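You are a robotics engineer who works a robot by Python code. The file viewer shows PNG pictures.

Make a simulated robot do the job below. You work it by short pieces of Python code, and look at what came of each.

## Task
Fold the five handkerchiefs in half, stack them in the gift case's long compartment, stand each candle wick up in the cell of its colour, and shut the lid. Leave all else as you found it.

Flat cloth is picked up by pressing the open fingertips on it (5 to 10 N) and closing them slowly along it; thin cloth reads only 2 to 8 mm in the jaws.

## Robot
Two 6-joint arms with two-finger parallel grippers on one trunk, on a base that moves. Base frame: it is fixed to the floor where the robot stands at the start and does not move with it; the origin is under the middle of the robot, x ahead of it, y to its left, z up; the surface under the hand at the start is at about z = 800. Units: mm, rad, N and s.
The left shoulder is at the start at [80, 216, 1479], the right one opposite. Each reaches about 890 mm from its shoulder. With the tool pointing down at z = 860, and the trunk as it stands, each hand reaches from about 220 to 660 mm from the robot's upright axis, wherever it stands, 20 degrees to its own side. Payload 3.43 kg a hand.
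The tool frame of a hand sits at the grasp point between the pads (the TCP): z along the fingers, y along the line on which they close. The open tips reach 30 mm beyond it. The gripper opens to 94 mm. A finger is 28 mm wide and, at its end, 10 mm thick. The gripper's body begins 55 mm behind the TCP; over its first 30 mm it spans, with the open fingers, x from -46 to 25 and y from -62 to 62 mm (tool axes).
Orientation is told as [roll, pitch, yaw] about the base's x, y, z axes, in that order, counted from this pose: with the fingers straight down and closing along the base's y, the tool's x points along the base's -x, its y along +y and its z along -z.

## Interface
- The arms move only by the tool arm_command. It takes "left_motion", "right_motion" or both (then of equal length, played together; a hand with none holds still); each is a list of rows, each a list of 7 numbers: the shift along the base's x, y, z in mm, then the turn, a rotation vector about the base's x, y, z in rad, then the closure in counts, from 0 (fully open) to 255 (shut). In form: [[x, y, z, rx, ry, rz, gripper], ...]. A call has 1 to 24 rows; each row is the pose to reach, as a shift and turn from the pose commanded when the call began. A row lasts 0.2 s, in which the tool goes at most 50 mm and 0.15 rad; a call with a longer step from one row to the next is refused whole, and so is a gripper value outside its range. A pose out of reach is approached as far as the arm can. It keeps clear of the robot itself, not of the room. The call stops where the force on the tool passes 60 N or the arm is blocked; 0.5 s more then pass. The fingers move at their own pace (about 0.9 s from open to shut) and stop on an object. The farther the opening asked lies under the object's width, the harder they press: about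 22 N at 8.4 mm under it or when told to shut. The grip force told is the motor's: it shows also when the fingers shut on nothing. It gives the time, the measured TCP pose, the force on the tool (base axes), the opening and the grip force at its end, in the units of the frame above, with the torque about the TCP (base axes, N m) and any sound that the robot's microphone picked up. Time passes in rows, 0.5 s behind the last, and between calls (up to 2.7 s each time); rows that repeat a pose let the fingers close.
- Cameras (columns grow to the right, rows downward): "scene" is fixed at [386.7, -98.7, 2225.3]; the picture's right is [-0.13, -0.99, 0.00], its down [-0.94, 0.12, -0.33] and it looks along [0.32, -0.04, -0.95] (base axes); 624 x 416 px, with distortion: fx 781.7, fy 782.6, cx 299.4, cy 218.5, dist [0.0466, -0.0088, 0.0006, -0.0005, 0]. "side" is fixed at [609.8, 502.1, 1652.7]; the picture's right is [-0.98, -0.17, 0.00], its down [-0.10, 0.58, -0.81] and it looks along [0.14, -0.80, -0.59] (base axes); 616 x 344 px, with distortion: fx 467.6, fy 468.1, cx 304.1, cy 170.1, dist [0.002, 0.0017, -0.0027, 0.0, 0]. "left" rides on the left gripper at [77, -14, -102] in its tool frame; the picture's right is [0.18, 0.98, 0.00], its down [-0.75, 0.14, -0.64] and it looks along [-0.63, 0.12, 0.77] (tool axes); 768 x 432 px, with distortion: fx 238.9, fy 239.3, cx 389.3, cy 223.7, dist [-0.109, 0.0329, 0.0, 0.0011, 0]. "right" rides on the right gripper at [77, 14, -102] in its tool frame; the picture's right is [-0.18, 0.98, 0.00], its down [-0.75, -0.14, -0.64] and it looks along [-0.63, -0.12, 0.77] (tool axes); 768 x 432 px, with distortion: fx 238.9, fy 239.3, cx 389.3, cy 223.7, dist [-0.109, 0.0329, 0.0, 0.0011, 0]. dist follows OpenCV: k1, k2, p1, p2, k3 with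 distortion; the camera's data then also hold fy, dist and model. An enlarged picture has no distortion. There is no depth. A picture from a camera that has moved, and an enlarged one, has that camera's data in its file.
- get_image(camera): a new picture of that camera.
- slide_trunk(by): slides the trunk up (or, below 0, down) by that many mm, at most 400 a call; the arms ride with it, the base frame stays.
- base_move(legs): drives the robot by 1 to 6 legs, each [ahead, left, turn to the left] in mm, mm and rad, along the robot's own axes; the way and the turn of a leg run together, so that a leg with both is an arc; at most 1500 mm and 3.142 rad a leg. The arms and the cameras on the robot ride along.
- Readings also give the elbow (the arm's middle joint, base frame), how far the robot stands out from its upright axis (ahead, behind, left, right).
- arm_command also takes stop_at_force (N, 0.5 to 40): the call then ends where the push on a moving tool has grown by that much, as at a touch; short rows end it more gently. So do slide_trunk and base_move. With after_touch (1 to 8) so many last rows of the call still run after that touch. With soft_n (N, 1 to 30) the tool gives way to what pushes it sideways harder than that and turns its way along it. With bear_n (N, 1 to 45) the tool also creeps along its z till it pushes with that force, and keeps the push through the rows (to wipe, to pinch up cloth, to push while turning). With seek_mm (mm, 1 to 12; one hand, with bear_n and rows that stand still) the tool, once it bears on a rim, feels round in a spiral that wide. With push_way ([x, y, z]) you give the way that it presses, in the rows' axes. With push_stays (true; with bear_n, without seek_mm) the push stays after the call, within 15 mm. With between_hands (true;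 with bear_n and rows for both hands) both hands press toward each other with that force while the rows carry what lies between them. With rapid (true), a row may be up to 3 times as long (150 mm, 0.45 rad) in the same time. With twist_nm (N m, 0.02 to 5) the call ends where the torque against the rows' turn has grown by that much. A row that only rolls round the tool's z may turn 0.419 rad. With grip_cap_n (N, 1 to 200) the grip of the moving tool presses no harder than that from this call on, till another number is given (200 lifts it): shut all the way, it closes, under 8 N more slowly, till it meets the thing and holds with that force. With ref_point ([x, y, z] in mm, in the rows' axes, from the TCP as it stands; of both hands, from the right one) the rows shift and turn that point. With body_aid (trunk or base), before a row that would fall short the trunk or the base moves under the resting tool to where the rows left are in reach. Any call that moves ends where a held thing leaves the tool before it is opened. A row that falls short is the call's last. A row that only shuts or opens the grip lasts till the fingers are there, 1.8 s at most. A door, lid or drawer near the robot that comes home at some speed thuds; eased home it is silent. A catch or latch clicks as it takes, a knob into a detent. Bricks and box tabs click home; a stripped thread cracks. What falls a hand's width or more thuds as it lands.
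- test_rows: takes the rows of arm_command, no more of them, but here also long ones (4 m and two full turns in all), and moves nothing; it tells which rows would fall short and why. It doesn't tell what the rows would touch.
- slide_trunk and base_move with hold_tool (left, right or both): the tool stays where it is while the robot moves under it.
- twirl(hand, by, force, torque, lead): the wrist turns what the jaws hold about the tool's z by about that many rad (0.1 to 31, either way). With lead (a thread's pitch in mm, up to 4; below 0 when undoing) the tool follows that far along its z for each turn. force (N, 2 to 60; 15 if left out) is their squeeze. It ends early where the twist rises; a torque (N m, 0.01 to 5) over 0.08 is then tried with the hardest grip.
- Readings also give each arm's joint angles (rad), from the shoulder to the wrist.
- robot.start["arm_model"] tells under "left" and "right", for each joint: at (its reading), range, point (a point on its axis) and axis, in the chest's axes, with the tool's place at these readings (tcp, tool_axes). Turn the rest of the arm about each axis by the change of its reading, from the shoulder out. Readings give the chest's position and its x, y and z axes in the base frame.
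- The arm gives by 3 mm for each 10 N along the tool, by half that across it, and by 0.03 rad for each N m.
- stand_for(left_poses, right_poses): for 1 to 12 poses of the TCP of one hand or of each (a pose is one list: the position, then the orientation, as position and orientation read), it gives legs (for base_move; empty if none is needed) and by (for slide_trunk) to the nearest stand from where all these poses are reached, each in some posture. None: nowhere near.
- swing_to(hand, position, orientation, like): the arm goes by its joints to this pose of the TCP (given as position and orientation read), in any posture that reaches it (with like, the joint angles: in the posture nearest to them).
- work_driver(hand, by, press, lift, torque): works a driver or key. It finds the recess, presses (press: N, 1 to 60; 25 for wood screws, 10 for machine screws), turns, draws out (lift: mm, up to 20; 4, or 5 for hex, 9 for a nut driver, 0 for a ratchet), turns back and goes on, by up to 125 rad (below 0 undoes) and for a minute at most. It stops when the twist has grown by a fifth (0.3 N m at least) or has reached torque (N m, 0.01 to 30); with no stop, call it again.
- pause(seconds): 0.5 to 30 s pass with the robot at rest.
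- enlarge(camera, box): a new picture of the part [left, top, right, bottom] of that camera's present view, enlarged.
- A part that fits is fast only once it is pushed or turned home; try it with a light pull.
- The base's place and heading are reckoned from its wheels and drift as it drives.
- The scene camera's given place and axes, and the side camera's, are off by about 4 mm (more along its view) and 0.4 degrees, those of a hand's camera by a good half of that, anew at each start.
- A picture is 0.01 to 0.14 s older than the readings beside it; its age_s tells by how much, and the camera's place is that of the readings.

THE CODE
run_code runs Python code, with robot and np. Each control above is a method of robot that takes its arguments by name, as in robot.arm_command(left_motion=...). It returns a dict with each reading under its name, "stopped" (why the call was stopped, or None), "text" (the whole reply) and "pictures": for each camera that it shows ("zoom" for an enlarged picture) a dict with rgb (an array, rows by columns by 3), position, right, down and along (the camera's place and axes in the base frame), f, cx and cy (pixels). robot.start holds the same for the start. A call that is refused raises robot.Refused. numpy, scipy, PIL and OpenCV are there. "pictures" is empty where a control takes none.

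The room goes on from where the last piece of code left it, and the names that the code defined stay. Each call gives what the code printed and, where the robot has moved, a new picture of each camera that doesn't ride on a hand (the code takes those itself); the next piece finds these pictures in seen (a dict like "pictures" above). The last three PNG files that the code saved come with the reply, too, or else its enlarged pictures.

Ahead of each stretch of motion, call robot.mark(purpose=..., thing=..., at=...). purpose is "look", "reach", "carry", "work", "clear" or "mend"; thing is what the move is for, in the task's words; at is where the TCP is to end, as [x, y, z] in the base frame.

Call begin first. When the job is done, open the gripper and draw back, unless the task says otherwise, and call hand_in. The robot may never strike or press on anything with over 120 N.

Request:
begin()

```text
The code runs in /workdir/runs/start0.
t: 0.0
left_position: [533.2, 160.4, 999.4]
left_orientation: [0.0, 0.0, 0.0]
left_ft_force: [0.0, 0.0, 0.0]
left_wrist_torque: [0.0, 0.0, 0.0]
left_opening: 94.1
left_gripper_force: 0.1
left_joint angles: [-0.12, 0.3, 0.0, 1.578, 0.0, -1.88, 0.122]
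left_elbow: [222.0, 198.0, 1144.0]
right_position: [395.5, -236.0, 999.4]
right_orientation: [0.0, 0.002, -0.002]
right_ft_force: [0.0, 0.0, 0.0]
right_wrist_torque: [0.0, 0.0, 0.0]
right_opening: 94.1
right_gripper_force: 0.2
right_joint angles: [0.065, -0.077, 0.0, 2.047, 0.0, -1.972, -0.063]
right_elbow: [89.0, -216.0, 1115.0]
trunk travel left (down, up): [-810.0, 30.0]
robot x, y, heading: [0.7, -3.0, 0.002]
stands out: [580.0, 330.0, 300.0, 300.0]
chest position: [0.3, -0.0, 1478.8]
chest axes: [[1.0, 0.0, -0.0002], [0.0, 1.0, 0.0], [0.0002, 0.0, 1.0]]
at 0 s; pictures: scene, side
```

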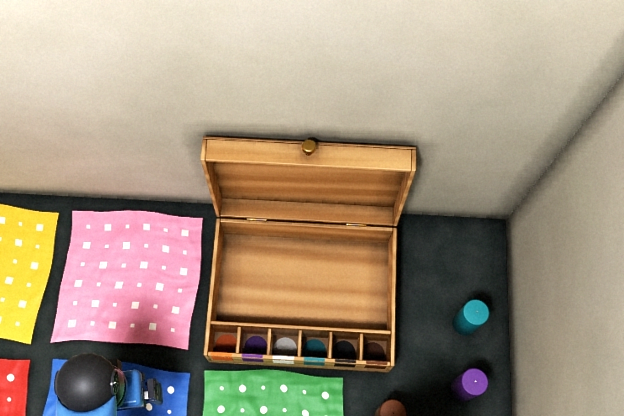

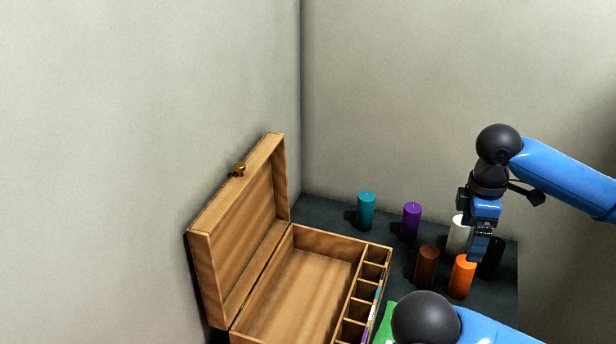

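```python
from PIL import Image
import cv2, json
print(robot.start.keys())
print(robot.start['arm_model'])
P={}
for c in ['scene','side','left','right']:
    r=robot.get_image(camera=c)
    print(r.keys(), r['pictures'].keys())
    p=r['pictures'][c]; P[c]=p
    print(c,{k:v for k,v in p.items() if k!='rgb'})
Image.fromarray(P['left']['rgb']).resize((1536,864),Image.LANCZOS).save('l.png')
Image.fromarray(P['right']['rgb']).resize((1536,864),Image.LANCZOS).save('r.png')
Image.fromarray(P['scene']['rgb']).resize((1872,1248),Image.LANCZOS).save('s.png')
```

```text
dict_keys(['stopped', 'text', 't', 'left_position', 'left_orientation', 'left_ft_force', 'left_wrist_torque', 'left_opening', 'left_gripper_force', 'left_joint angles', 'left_elbow', 'right_position', 'right_orientation', 'right_ft_force', 'right_wrist_torque', 'right_opening', 'right_gripper_force', 'right_joint angles', 'right_elbow', 'trunk travel left (down, up)', 'robot x, y, heading', 'stands out', 'chest position', 'chest axes', 'pictures', 'arm_model'])
{'left': {'at': [-0.12113, 0.30037, 0.0, 1.57848, 0.00035, -1.87937, 0.12147], 'range': [[-1.8675, 1.8675], [-1.15192, 2.16421], [0.0, 0.0], [0.03491, 2.56563], [-2.86234, 2.86234], [-2.00713, 2.00713], [-3.00197, 3.00197]], 'point': [[79.7, 215.7, 102.1], [79.7, 215.6, 0.2], [111.7, 211.8, -103.6], [221.3, 198.4, -335.0], [328.6, 185.3, -339.4], [532.9, 160.5, -273.9], [532.8, 160.5, -343.9]], 'axis': [[-0.0002, 0.0, 1.0], [-0.1209, -0.9927, 0.0], [0.0, 0.0, 0.0], [-0.1209, -0.9927, 0.0], [-0.9459, 0.1152, -0.3034], [-0.1209, -0.9927, 0.0003], [0.0004, 0.0002, 1.0]], 'slides': [False, False, False, False, False, False, False], 'tcp': [532.8, 160.4, -478.9], 'tool_axes': [[-1.0, -0.0002, 0.0004], [-0.0002, 1.0, -0.0002], [-0.0004, -0.0002, -1.0]]}, 'right':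 {'at': [0.06458, -0.0761, 0.0, 2.04797, 0.00017, -1.97292, -0.06283], 'range': [[-1.8675, 1.8675], [-1.15192, 2.16421], [0.0, 0.0], [0.03491, 2.56563], [-2.86234, 2.86234], [-2.00713, 2.00713], [-3.00197, 3.00197]], 'point': [[79.7, -215.6, 102.1], [79.7, -215.6, 0.2], [71.5, -215.1, -108.2], [89.1, -216.2, -364.0], [196.9, -223.2, -358.3], [395.3, -236.0, -274.0], [395.2, -236.0, -344.0]], 'axis': [[0.0002, 0.0, -1.0], [-0.0645, -0.9979, 0.0], [0.0, 0.0, 0.0], [-0.0645, -0.9979, 0.0], [0.9186, -0.0594, 0.3907], [-0.0644, -0.9979, -0.0002], [-0.0007, 0.0003, -1.0]], 'slides': [False, False, False, False, False, False, False], 'tcp': [395.1, -235.9, -479.0], 'tool_axes': [[-1.0, 0.0017, 0.0007], [0.0017, 1.0, 0.0003], [-0.0007, 0.0003, -1.0]]}}
dict_keys(['stopped', 'text', 'taken', 'pictures']) dict_keys(['scene'])
scene {'position': array([ 386.7,  -98.7, 2225.3]), 'right': array([-0.1287, -0.9917,  0.    ]), 'down': array([-0.9377,  0.1217, -0.3253]), 'along': array([ 0.3226, -0.0419, -0.9456]), 'f': 781.7, 'cx': 299.4, 'cy': 218.5, 'fy': 782.6, 'dist': array([ 0.0466, -0.0088,  0.0006, -0.0005,  0.    ]), 'model': 'radial', 'age_s': 0.097}
dict_keys(['stopped', 'text', 'taken', 'pictures']) dict_keys(['side'])
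side {'position': array([ 609.8,  502.1, 1652.7]), 'right': array([-0.9849, -0.1732,  0.    ]), 'down': array([-0.1016,  0.5778, -0.8098]), 'along': array([ 0.1402, -0.7976, -0.5867]), 'f': 467.6, 'cx': 304.1, 'cy': 170.1, 'fy': 468.1, 'dist': array([ 0.002 ,  0.0017, -0.0027,  0.    ,  0.    ]), 'model': 'radial', 'age_s': 0.116}
dict_keys(['stopped', 'text', 'taken', 'pictures']) dict_keys(['left'])
left {'position': array([ 456.6,  145.7, 1102.1]), 'right': array([-1.852e-01,  9.827e-01,  5.000e-04]), 'down': array([0.7545, 0.1418, 0.6409]), 'along': array([ 0.6297,  0.119 , -0.7676]), 'f': 238.9, 'cx': 389.3, 'cy': 223.7, 'fy': 239.3, 'dist': array([-0.109 ,  0.0329,  0.    ,  0.0011,  0.    ]), 'model': 'radial', 'age_s': 0.101}
dict_keys(['stopped', 'text', 'taken', 'pictures']) dict_keys(['right'])
right {'position': array([ 318.5, -220.8, 1101.3]), 'right': array([1.850e-01, 9.827e-01, 4.000e-04]), 'down': array([ 0.7545, -0.1423,  0.6407]), 'along': array([ 0.6296, -0.1182, -0.7678]), 'f': 238.9, 'cx': 389.3, 'cy': 223.7, 'fy': 239.3, 'dist': array([-0.109 ,  0.0329,  0.    ,  0.0011,  0.    ]), 'model': 'radial', 'age_s': 0.094}
at 0 s; pictures: l.png, r.png, s.png
```

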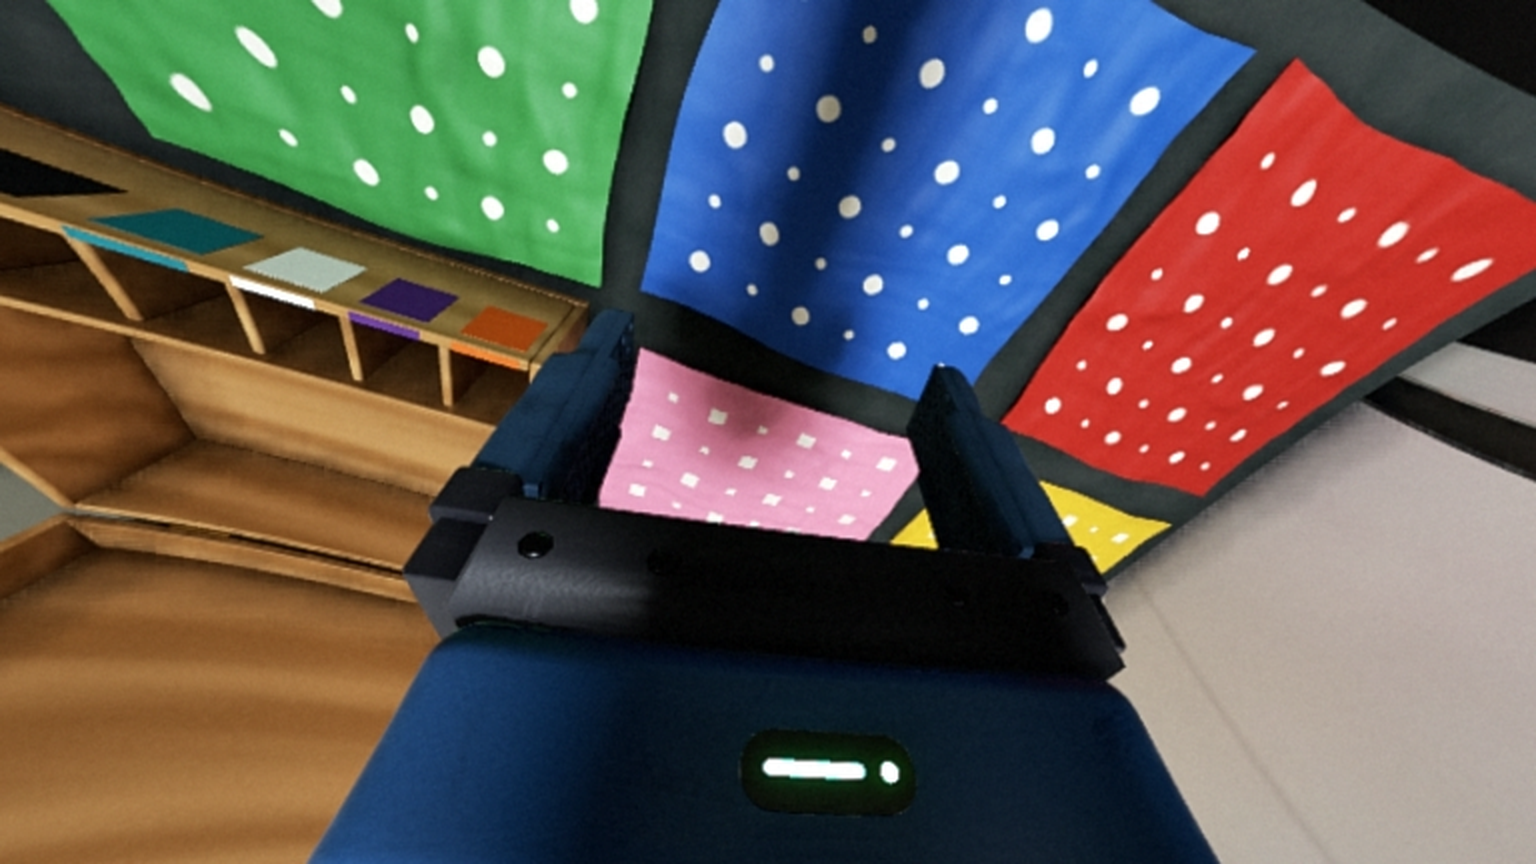

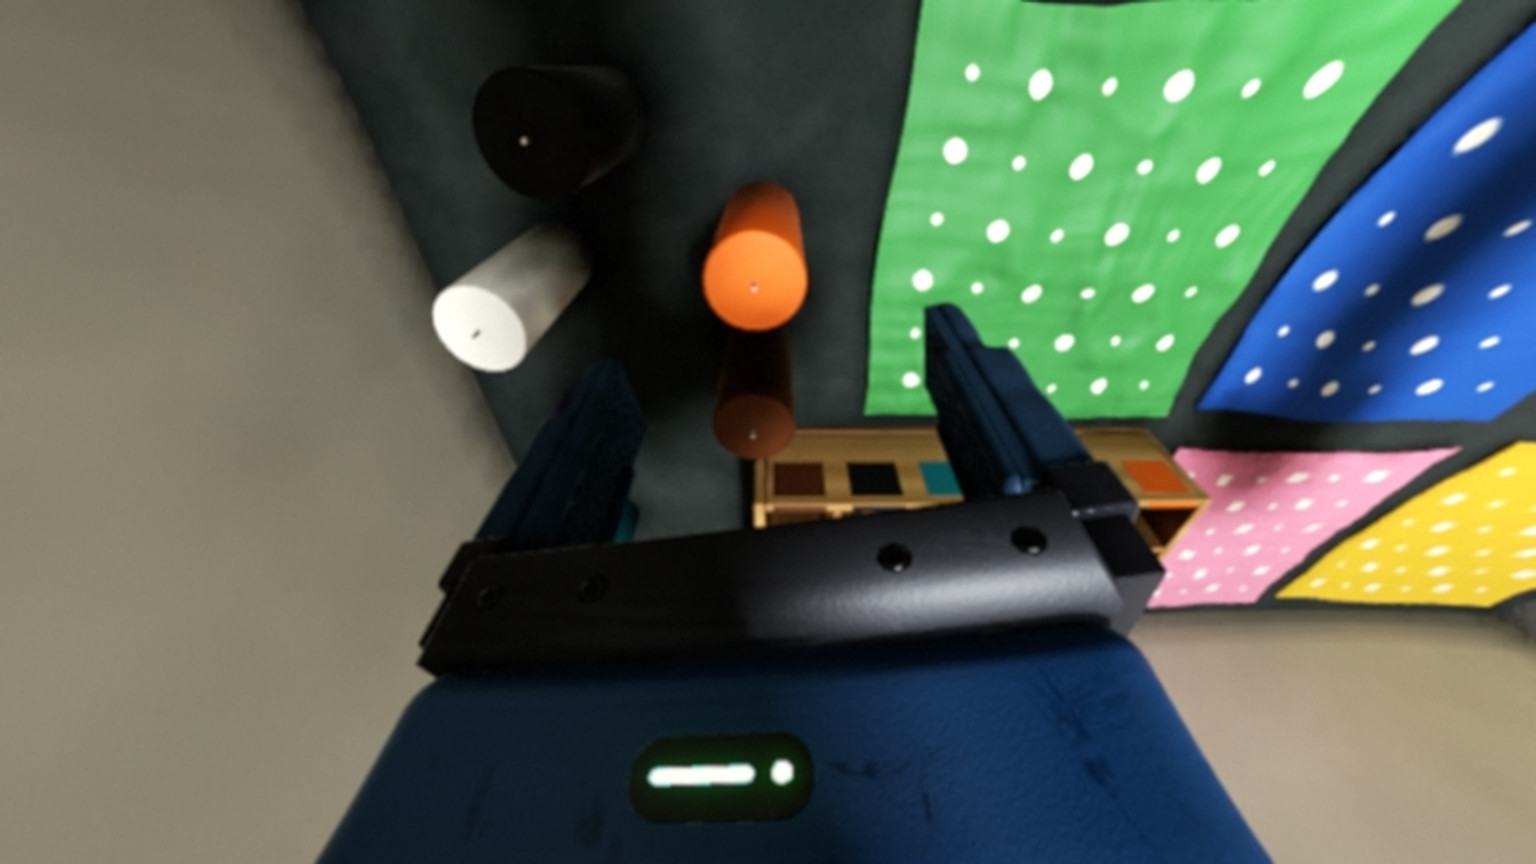

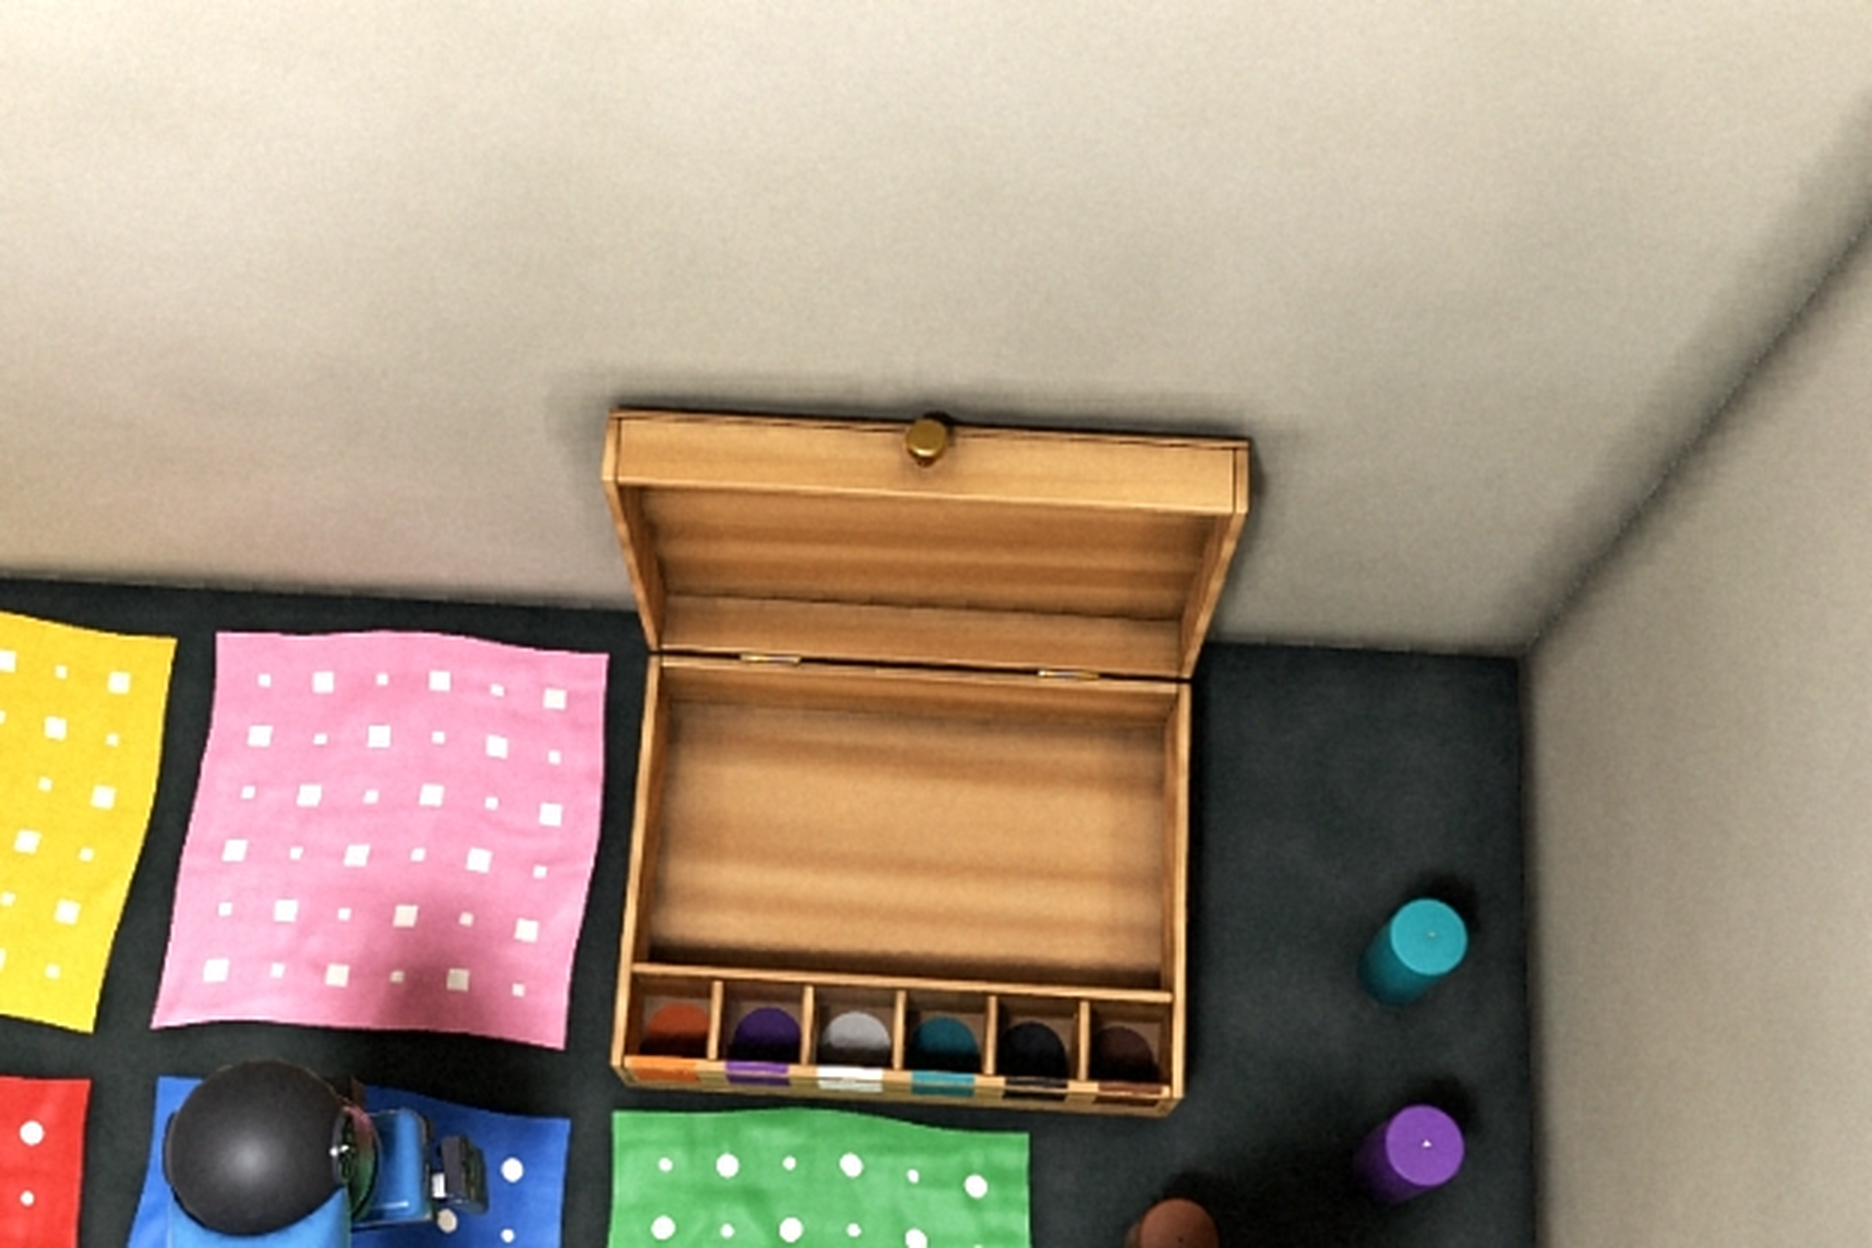

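```python
def KD(p):
    K=np.array([[p['f'],0,p['cx']],[0,p.get('fy',p['f']),p['cy']],[0,0,1.]])
    D=np.array(p.get('dist',np.zeros(5)),float)
    R=np.array([p['right'],p['down'],p['along']],float)
    return K,D,R,np.array(p['position'],float)
def proj(p,X):
    K,D,R,C=KD(p)
    X=np.asarray(X,float); sh=X.shape[:-1]
    Xc=(X.reshape(-1,3)-C)@R.T
    z=Xc[:,2]; x=Xc[:,0]/z; y=Xc[:,1]/z
    r2=x*x+y*y
    k=1+D[0]*r2+D[1]*r2**2+D[4]*r2**3
    xd=x*k+2*D[2]*x*y+D[3]*(r2+2*x*x); yd=y*k+D[2]*(r2+2*y*y)+2*D[3]*x*y
    uv=np.stack([K[0,0]*xd+K[0,2],K[1,1]*yd+K[1,2]],-1)
    uv[z<=1]=-1e4
    return uv.reshape(sh+(2,))
def ray(p,uv):
    K,D,R,C=KD(p)
    n=cv2.undistortPointsIter(np.array([[uv]],float),K,D,None,None,(cv2.TERM_CRITERIA_COUNT|cv2.TERM_CRITERIA_EPS,100,1e-10))[0,0]
    d=R.T@np.array([n[0],n[1],1.]); return C,d/np.linalg.norm(d)
def onz(p,uv,z):
    C,d=ray(p,uv); return C+d*(z-C[2])/d[2]
def tri(obs):
    A=np.zeros((3,3));b=np.zeros(3);rs=[]
    for p,uv in obs:
        C,d=ray(p,uv);M=np.eye(3)-np.outer(d,d);A+=M;b+=M@C;rs.append((C,M))
    X=np.linalg.solve(A,b)
    return X,[round(float(np.linalg.norm(M@(X-C))),1) for C,M in rs]
def ortho(p,z,x0,x1,y0,y1,s=1.5,grid=50,name=None):
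    # up = +x, left = +y
    xs=np.arange(x1,x0,-1/s); ys=np.arange(y1,y0,-1/s)
    X,Y=np.meshgrid(xs,ys,indexing='ij')
    uv=proj(p,np.stack([X,Y,np.full_like(X,z)],-1)).astype(np.float32)
    im=cv2.remap(np.ascontiguousarray(p['rgb']),uv[...,0],uv[...,1],cv2.INTER_CUBIC)
    if grid:
        ov=im.copy()
        for x in range(int(np.ceil(x0/grid))*grid,int(x1)+1,grid):
            r=int(round((x1-x)*s)); cv2.line(ov,(0,r),(im.shape[1],r),(255,255,255),1)
        for y in range(int(np.ceil(y0/grid))*grid,int(y1)+1,grid):
            c=int(round((y1-y)*s)); cv2.line(ov,(c,0),(c,im.shape[0]),(255,255,255),1)
        im=cv2.addWeighted(im,0.7,ov,0.3,0)
        for x in range(int(np.ceil(x0/grid))*grid,int(x1)+1,grid):
            r=int(round((x1-x)*s)); cv2.putText(im,str(x),(2,r-2),0,0.45,(0,255,255),1)
        for y in range(int(np.ceil(y0/grid))*grid,int(y1)+1,grid):
            c=int(round((y1-y)*s)); cv2.putText(im,str(y),(c+2,12),0,0.45,(0,255,255),1)
    if name: Image.fromarray(im).save(name)
    return im
P0=dict(P)
for c in ['scene','left','right']:
    ortho(P[c],800,200,950,-550,650,s=1.4,name=f'o_{c}.png')
```

```text
at 0 s; pictures: o_scene.png, o_left.png, o_right.png
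```

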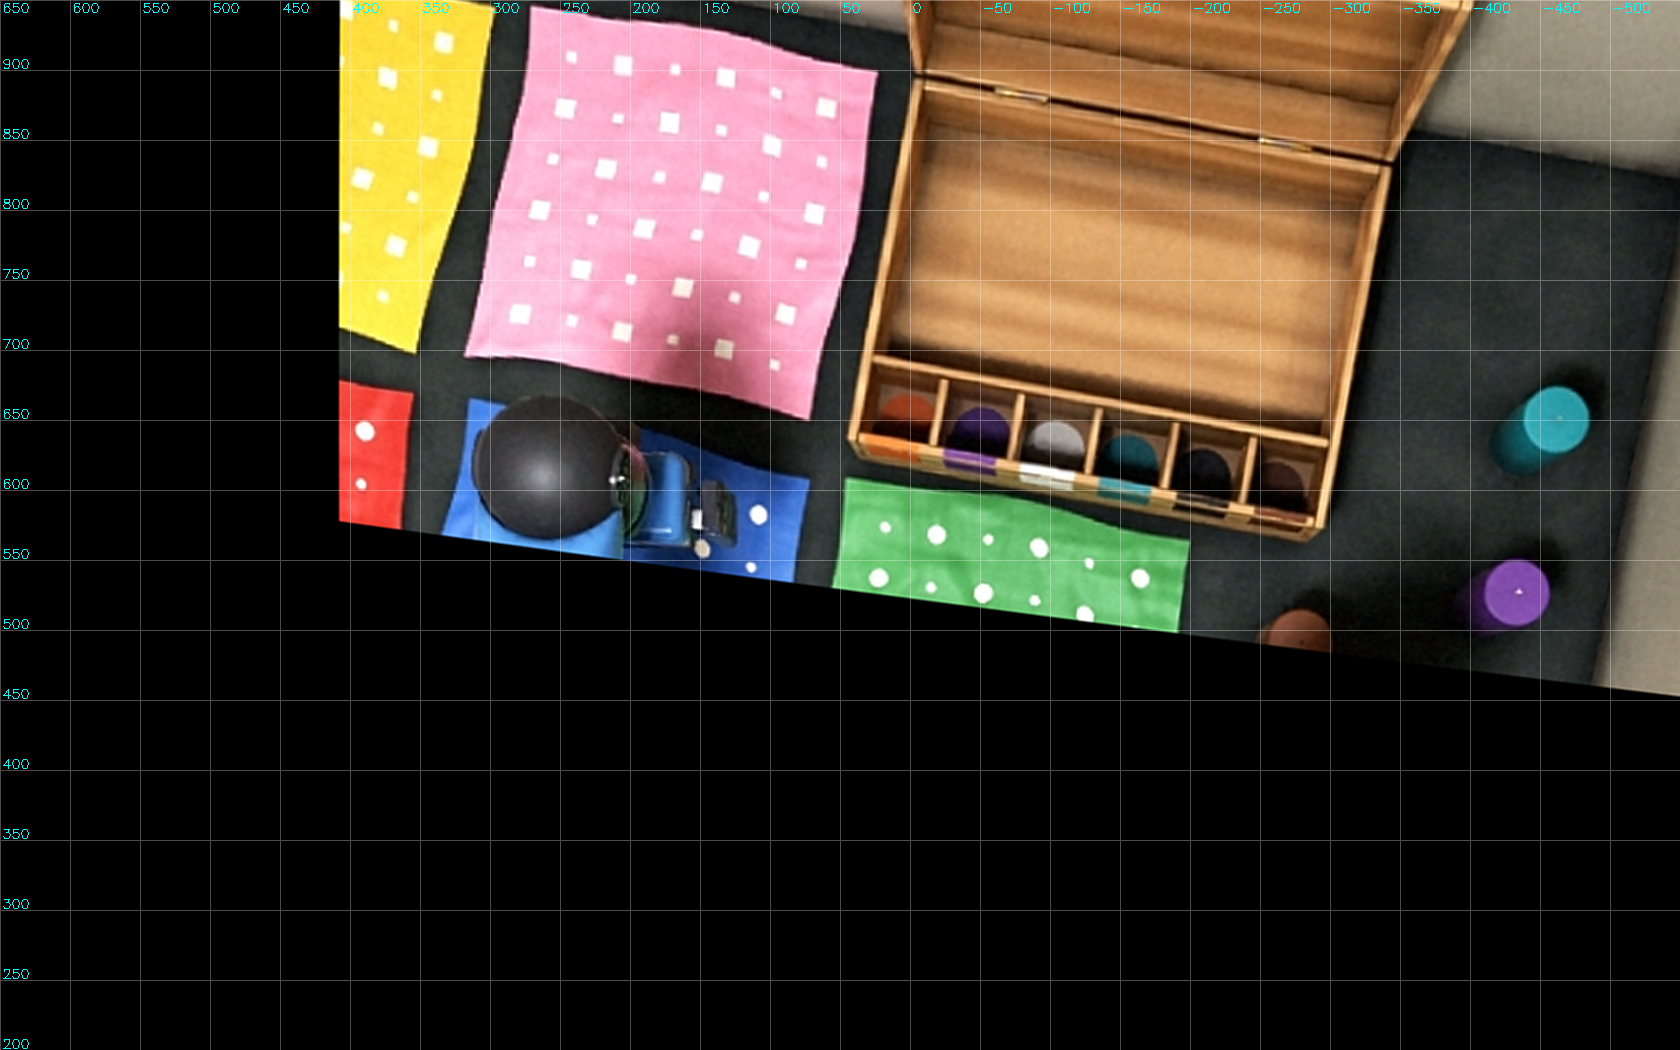

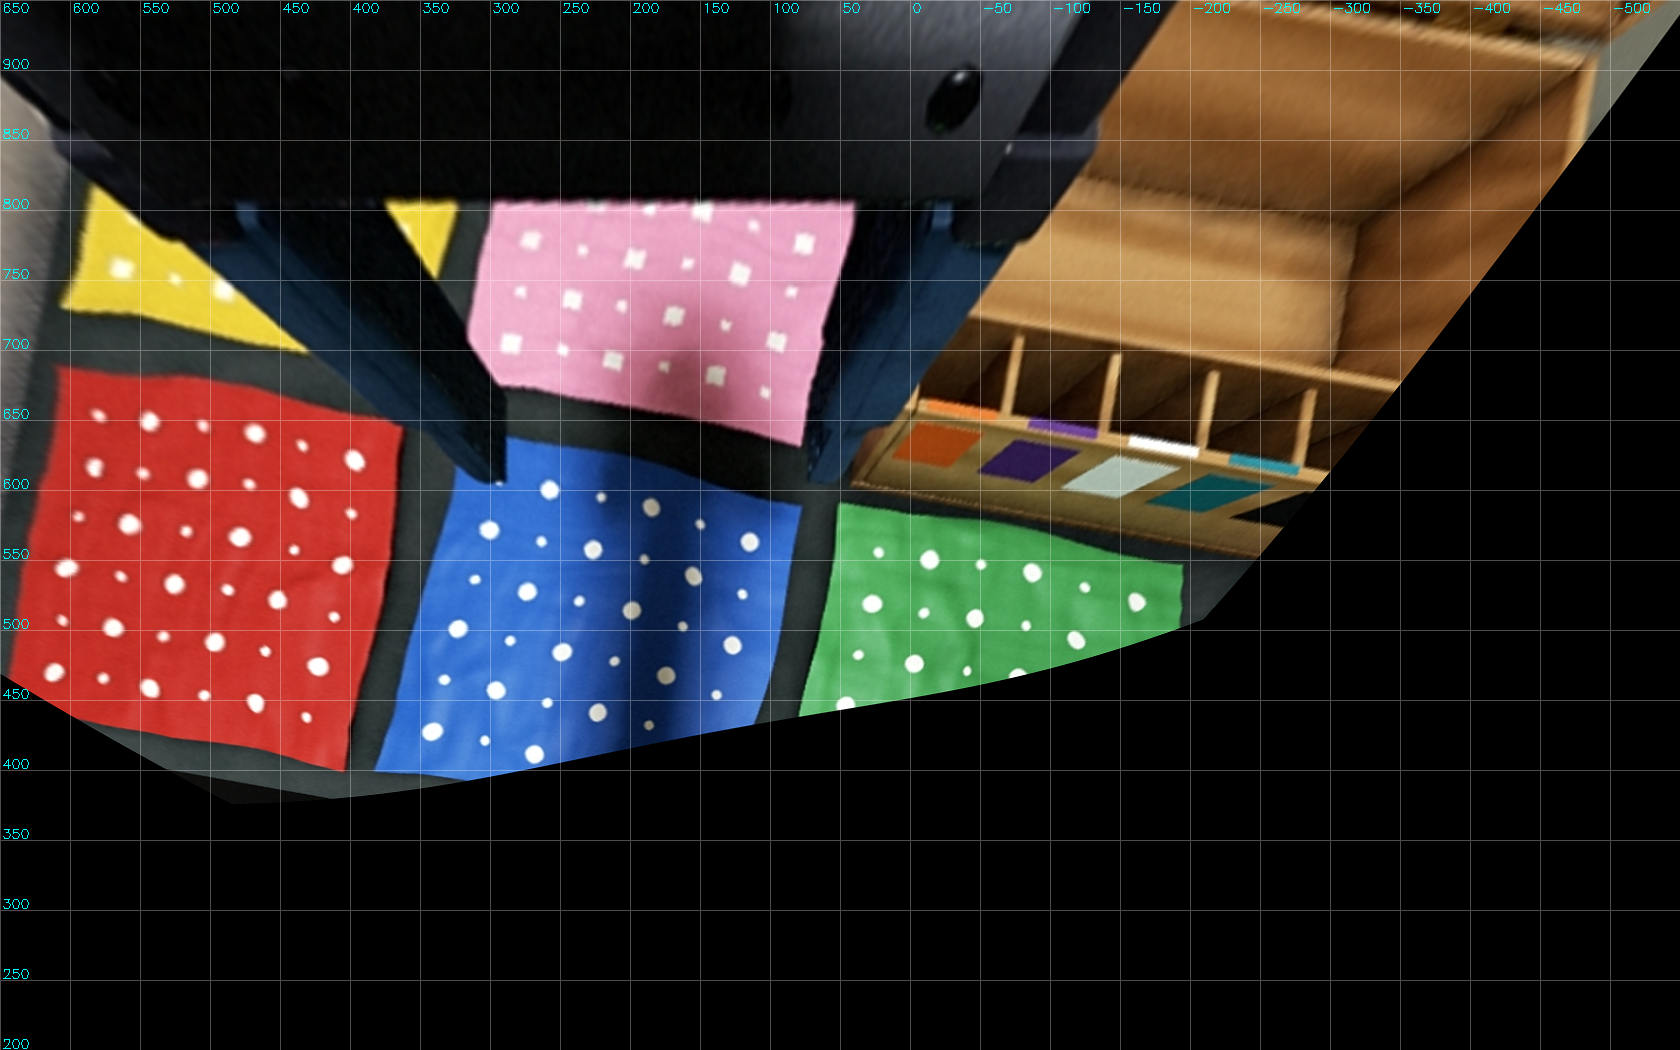

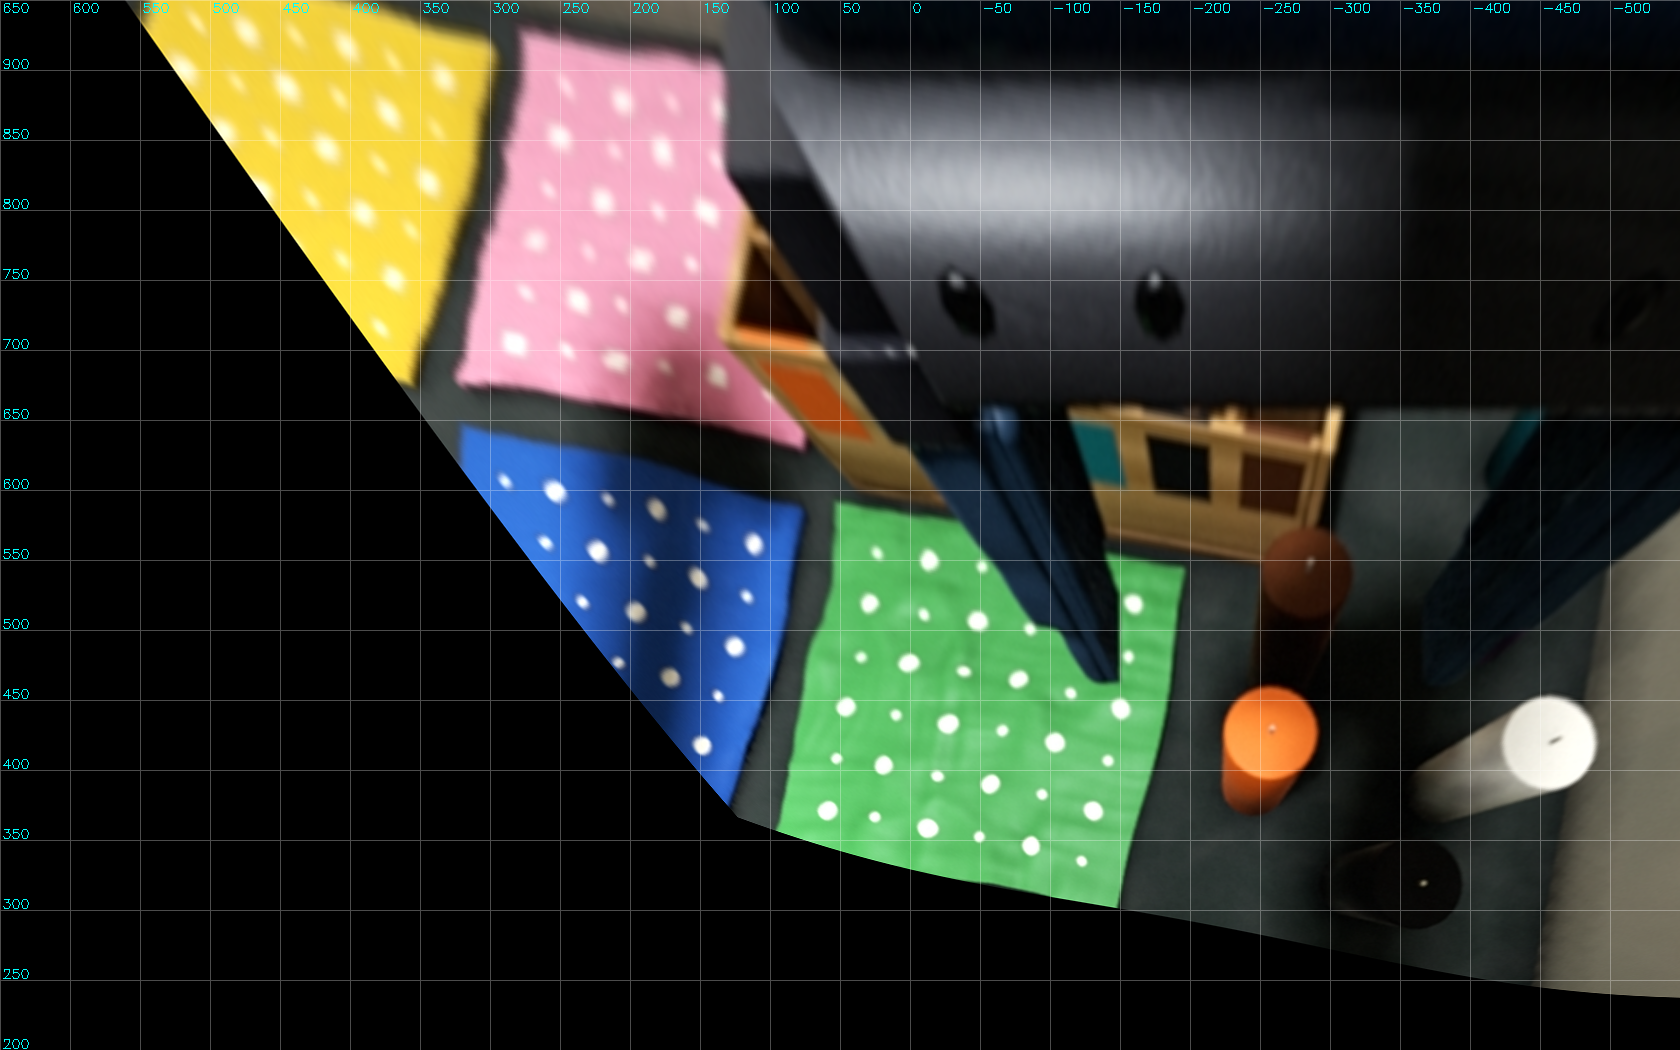

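```python
Image.fromarray(P['side']['rgb']).resize((1848,1032),Image.LANCZOS).save('sd.png')
g=lambda im,ga=0.5:(255*(im/255.)**ga).astype(np.uint8)
Image.fromarray(g(P['left']['rgb'])).resize((1536,864),Image.LANCZOS).save('l.png')
Image.fromarray(g(P['right']['rgb'])).resize((1536,864),Image.LANCZOS).save('r.png')
for uv in [(680,0),(720,23),(767,47)]: print(onz(P['left'],uv,800))
for uv in [(517,242),(517,280),(517,325)]: print(onz(P['side'],uv,800))
print(robot.stand_for(left_poses=[[790,260,830,0,0,1.4]],right_poses=[[765,100,830,0,0,1.4]]))
print(robot.stand_for(left_poses=[[790,260,830,0,0,-1.74]],right_poses=[[765,100,830,0,0,1.4]]))
print(robot.stand_for(left_poses=[[840,540,830,0,0,-1.74]],right_poses=[[815,380,830,0,0,1.4]]))
```

```text
[379.95264921 413.456064   800.        ]
[389.01980209 466.67499947 800.        ]
[400.20772968 530.06839605 800.        ]
[ 221.53631422 -441.33050413  800.        ]
[ 245.20277557 -309.84447665  800.        ]
[ 268.56166486 -180.2032317   800.        ]
{'stopped': None, 'text': 'legs: [[225.0, 300.0, 0.0], [0.0, 0.0, -0.262]]\nby: -200.0', 'legs': [[225.0, 300.0, 0.0], [0.0, 0.0, -0.262]], 'by': -200.0, 'pictures': {}}
{'stopped': None, 'text': 'legs: [[225.0, 300.0, 0.0], [0.0, 0.0, -0.262]]\nby: -200.0', 'legs': [[225.0, 300.0, 0.0], [0.0, 0.0, -0.262]], 'by': -200.0, 'pictures': {}}
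{'stopped': None, 'text': 'legs: [[225.0, 375.0, 0.0]]\nby: -200.0', 'legs': [[225.0, 375.0, 0.0]], 'by': -200.0, 'pictures': {}}
at 0 s; pictures: scene, side, sd.png, l.png, r.png
```

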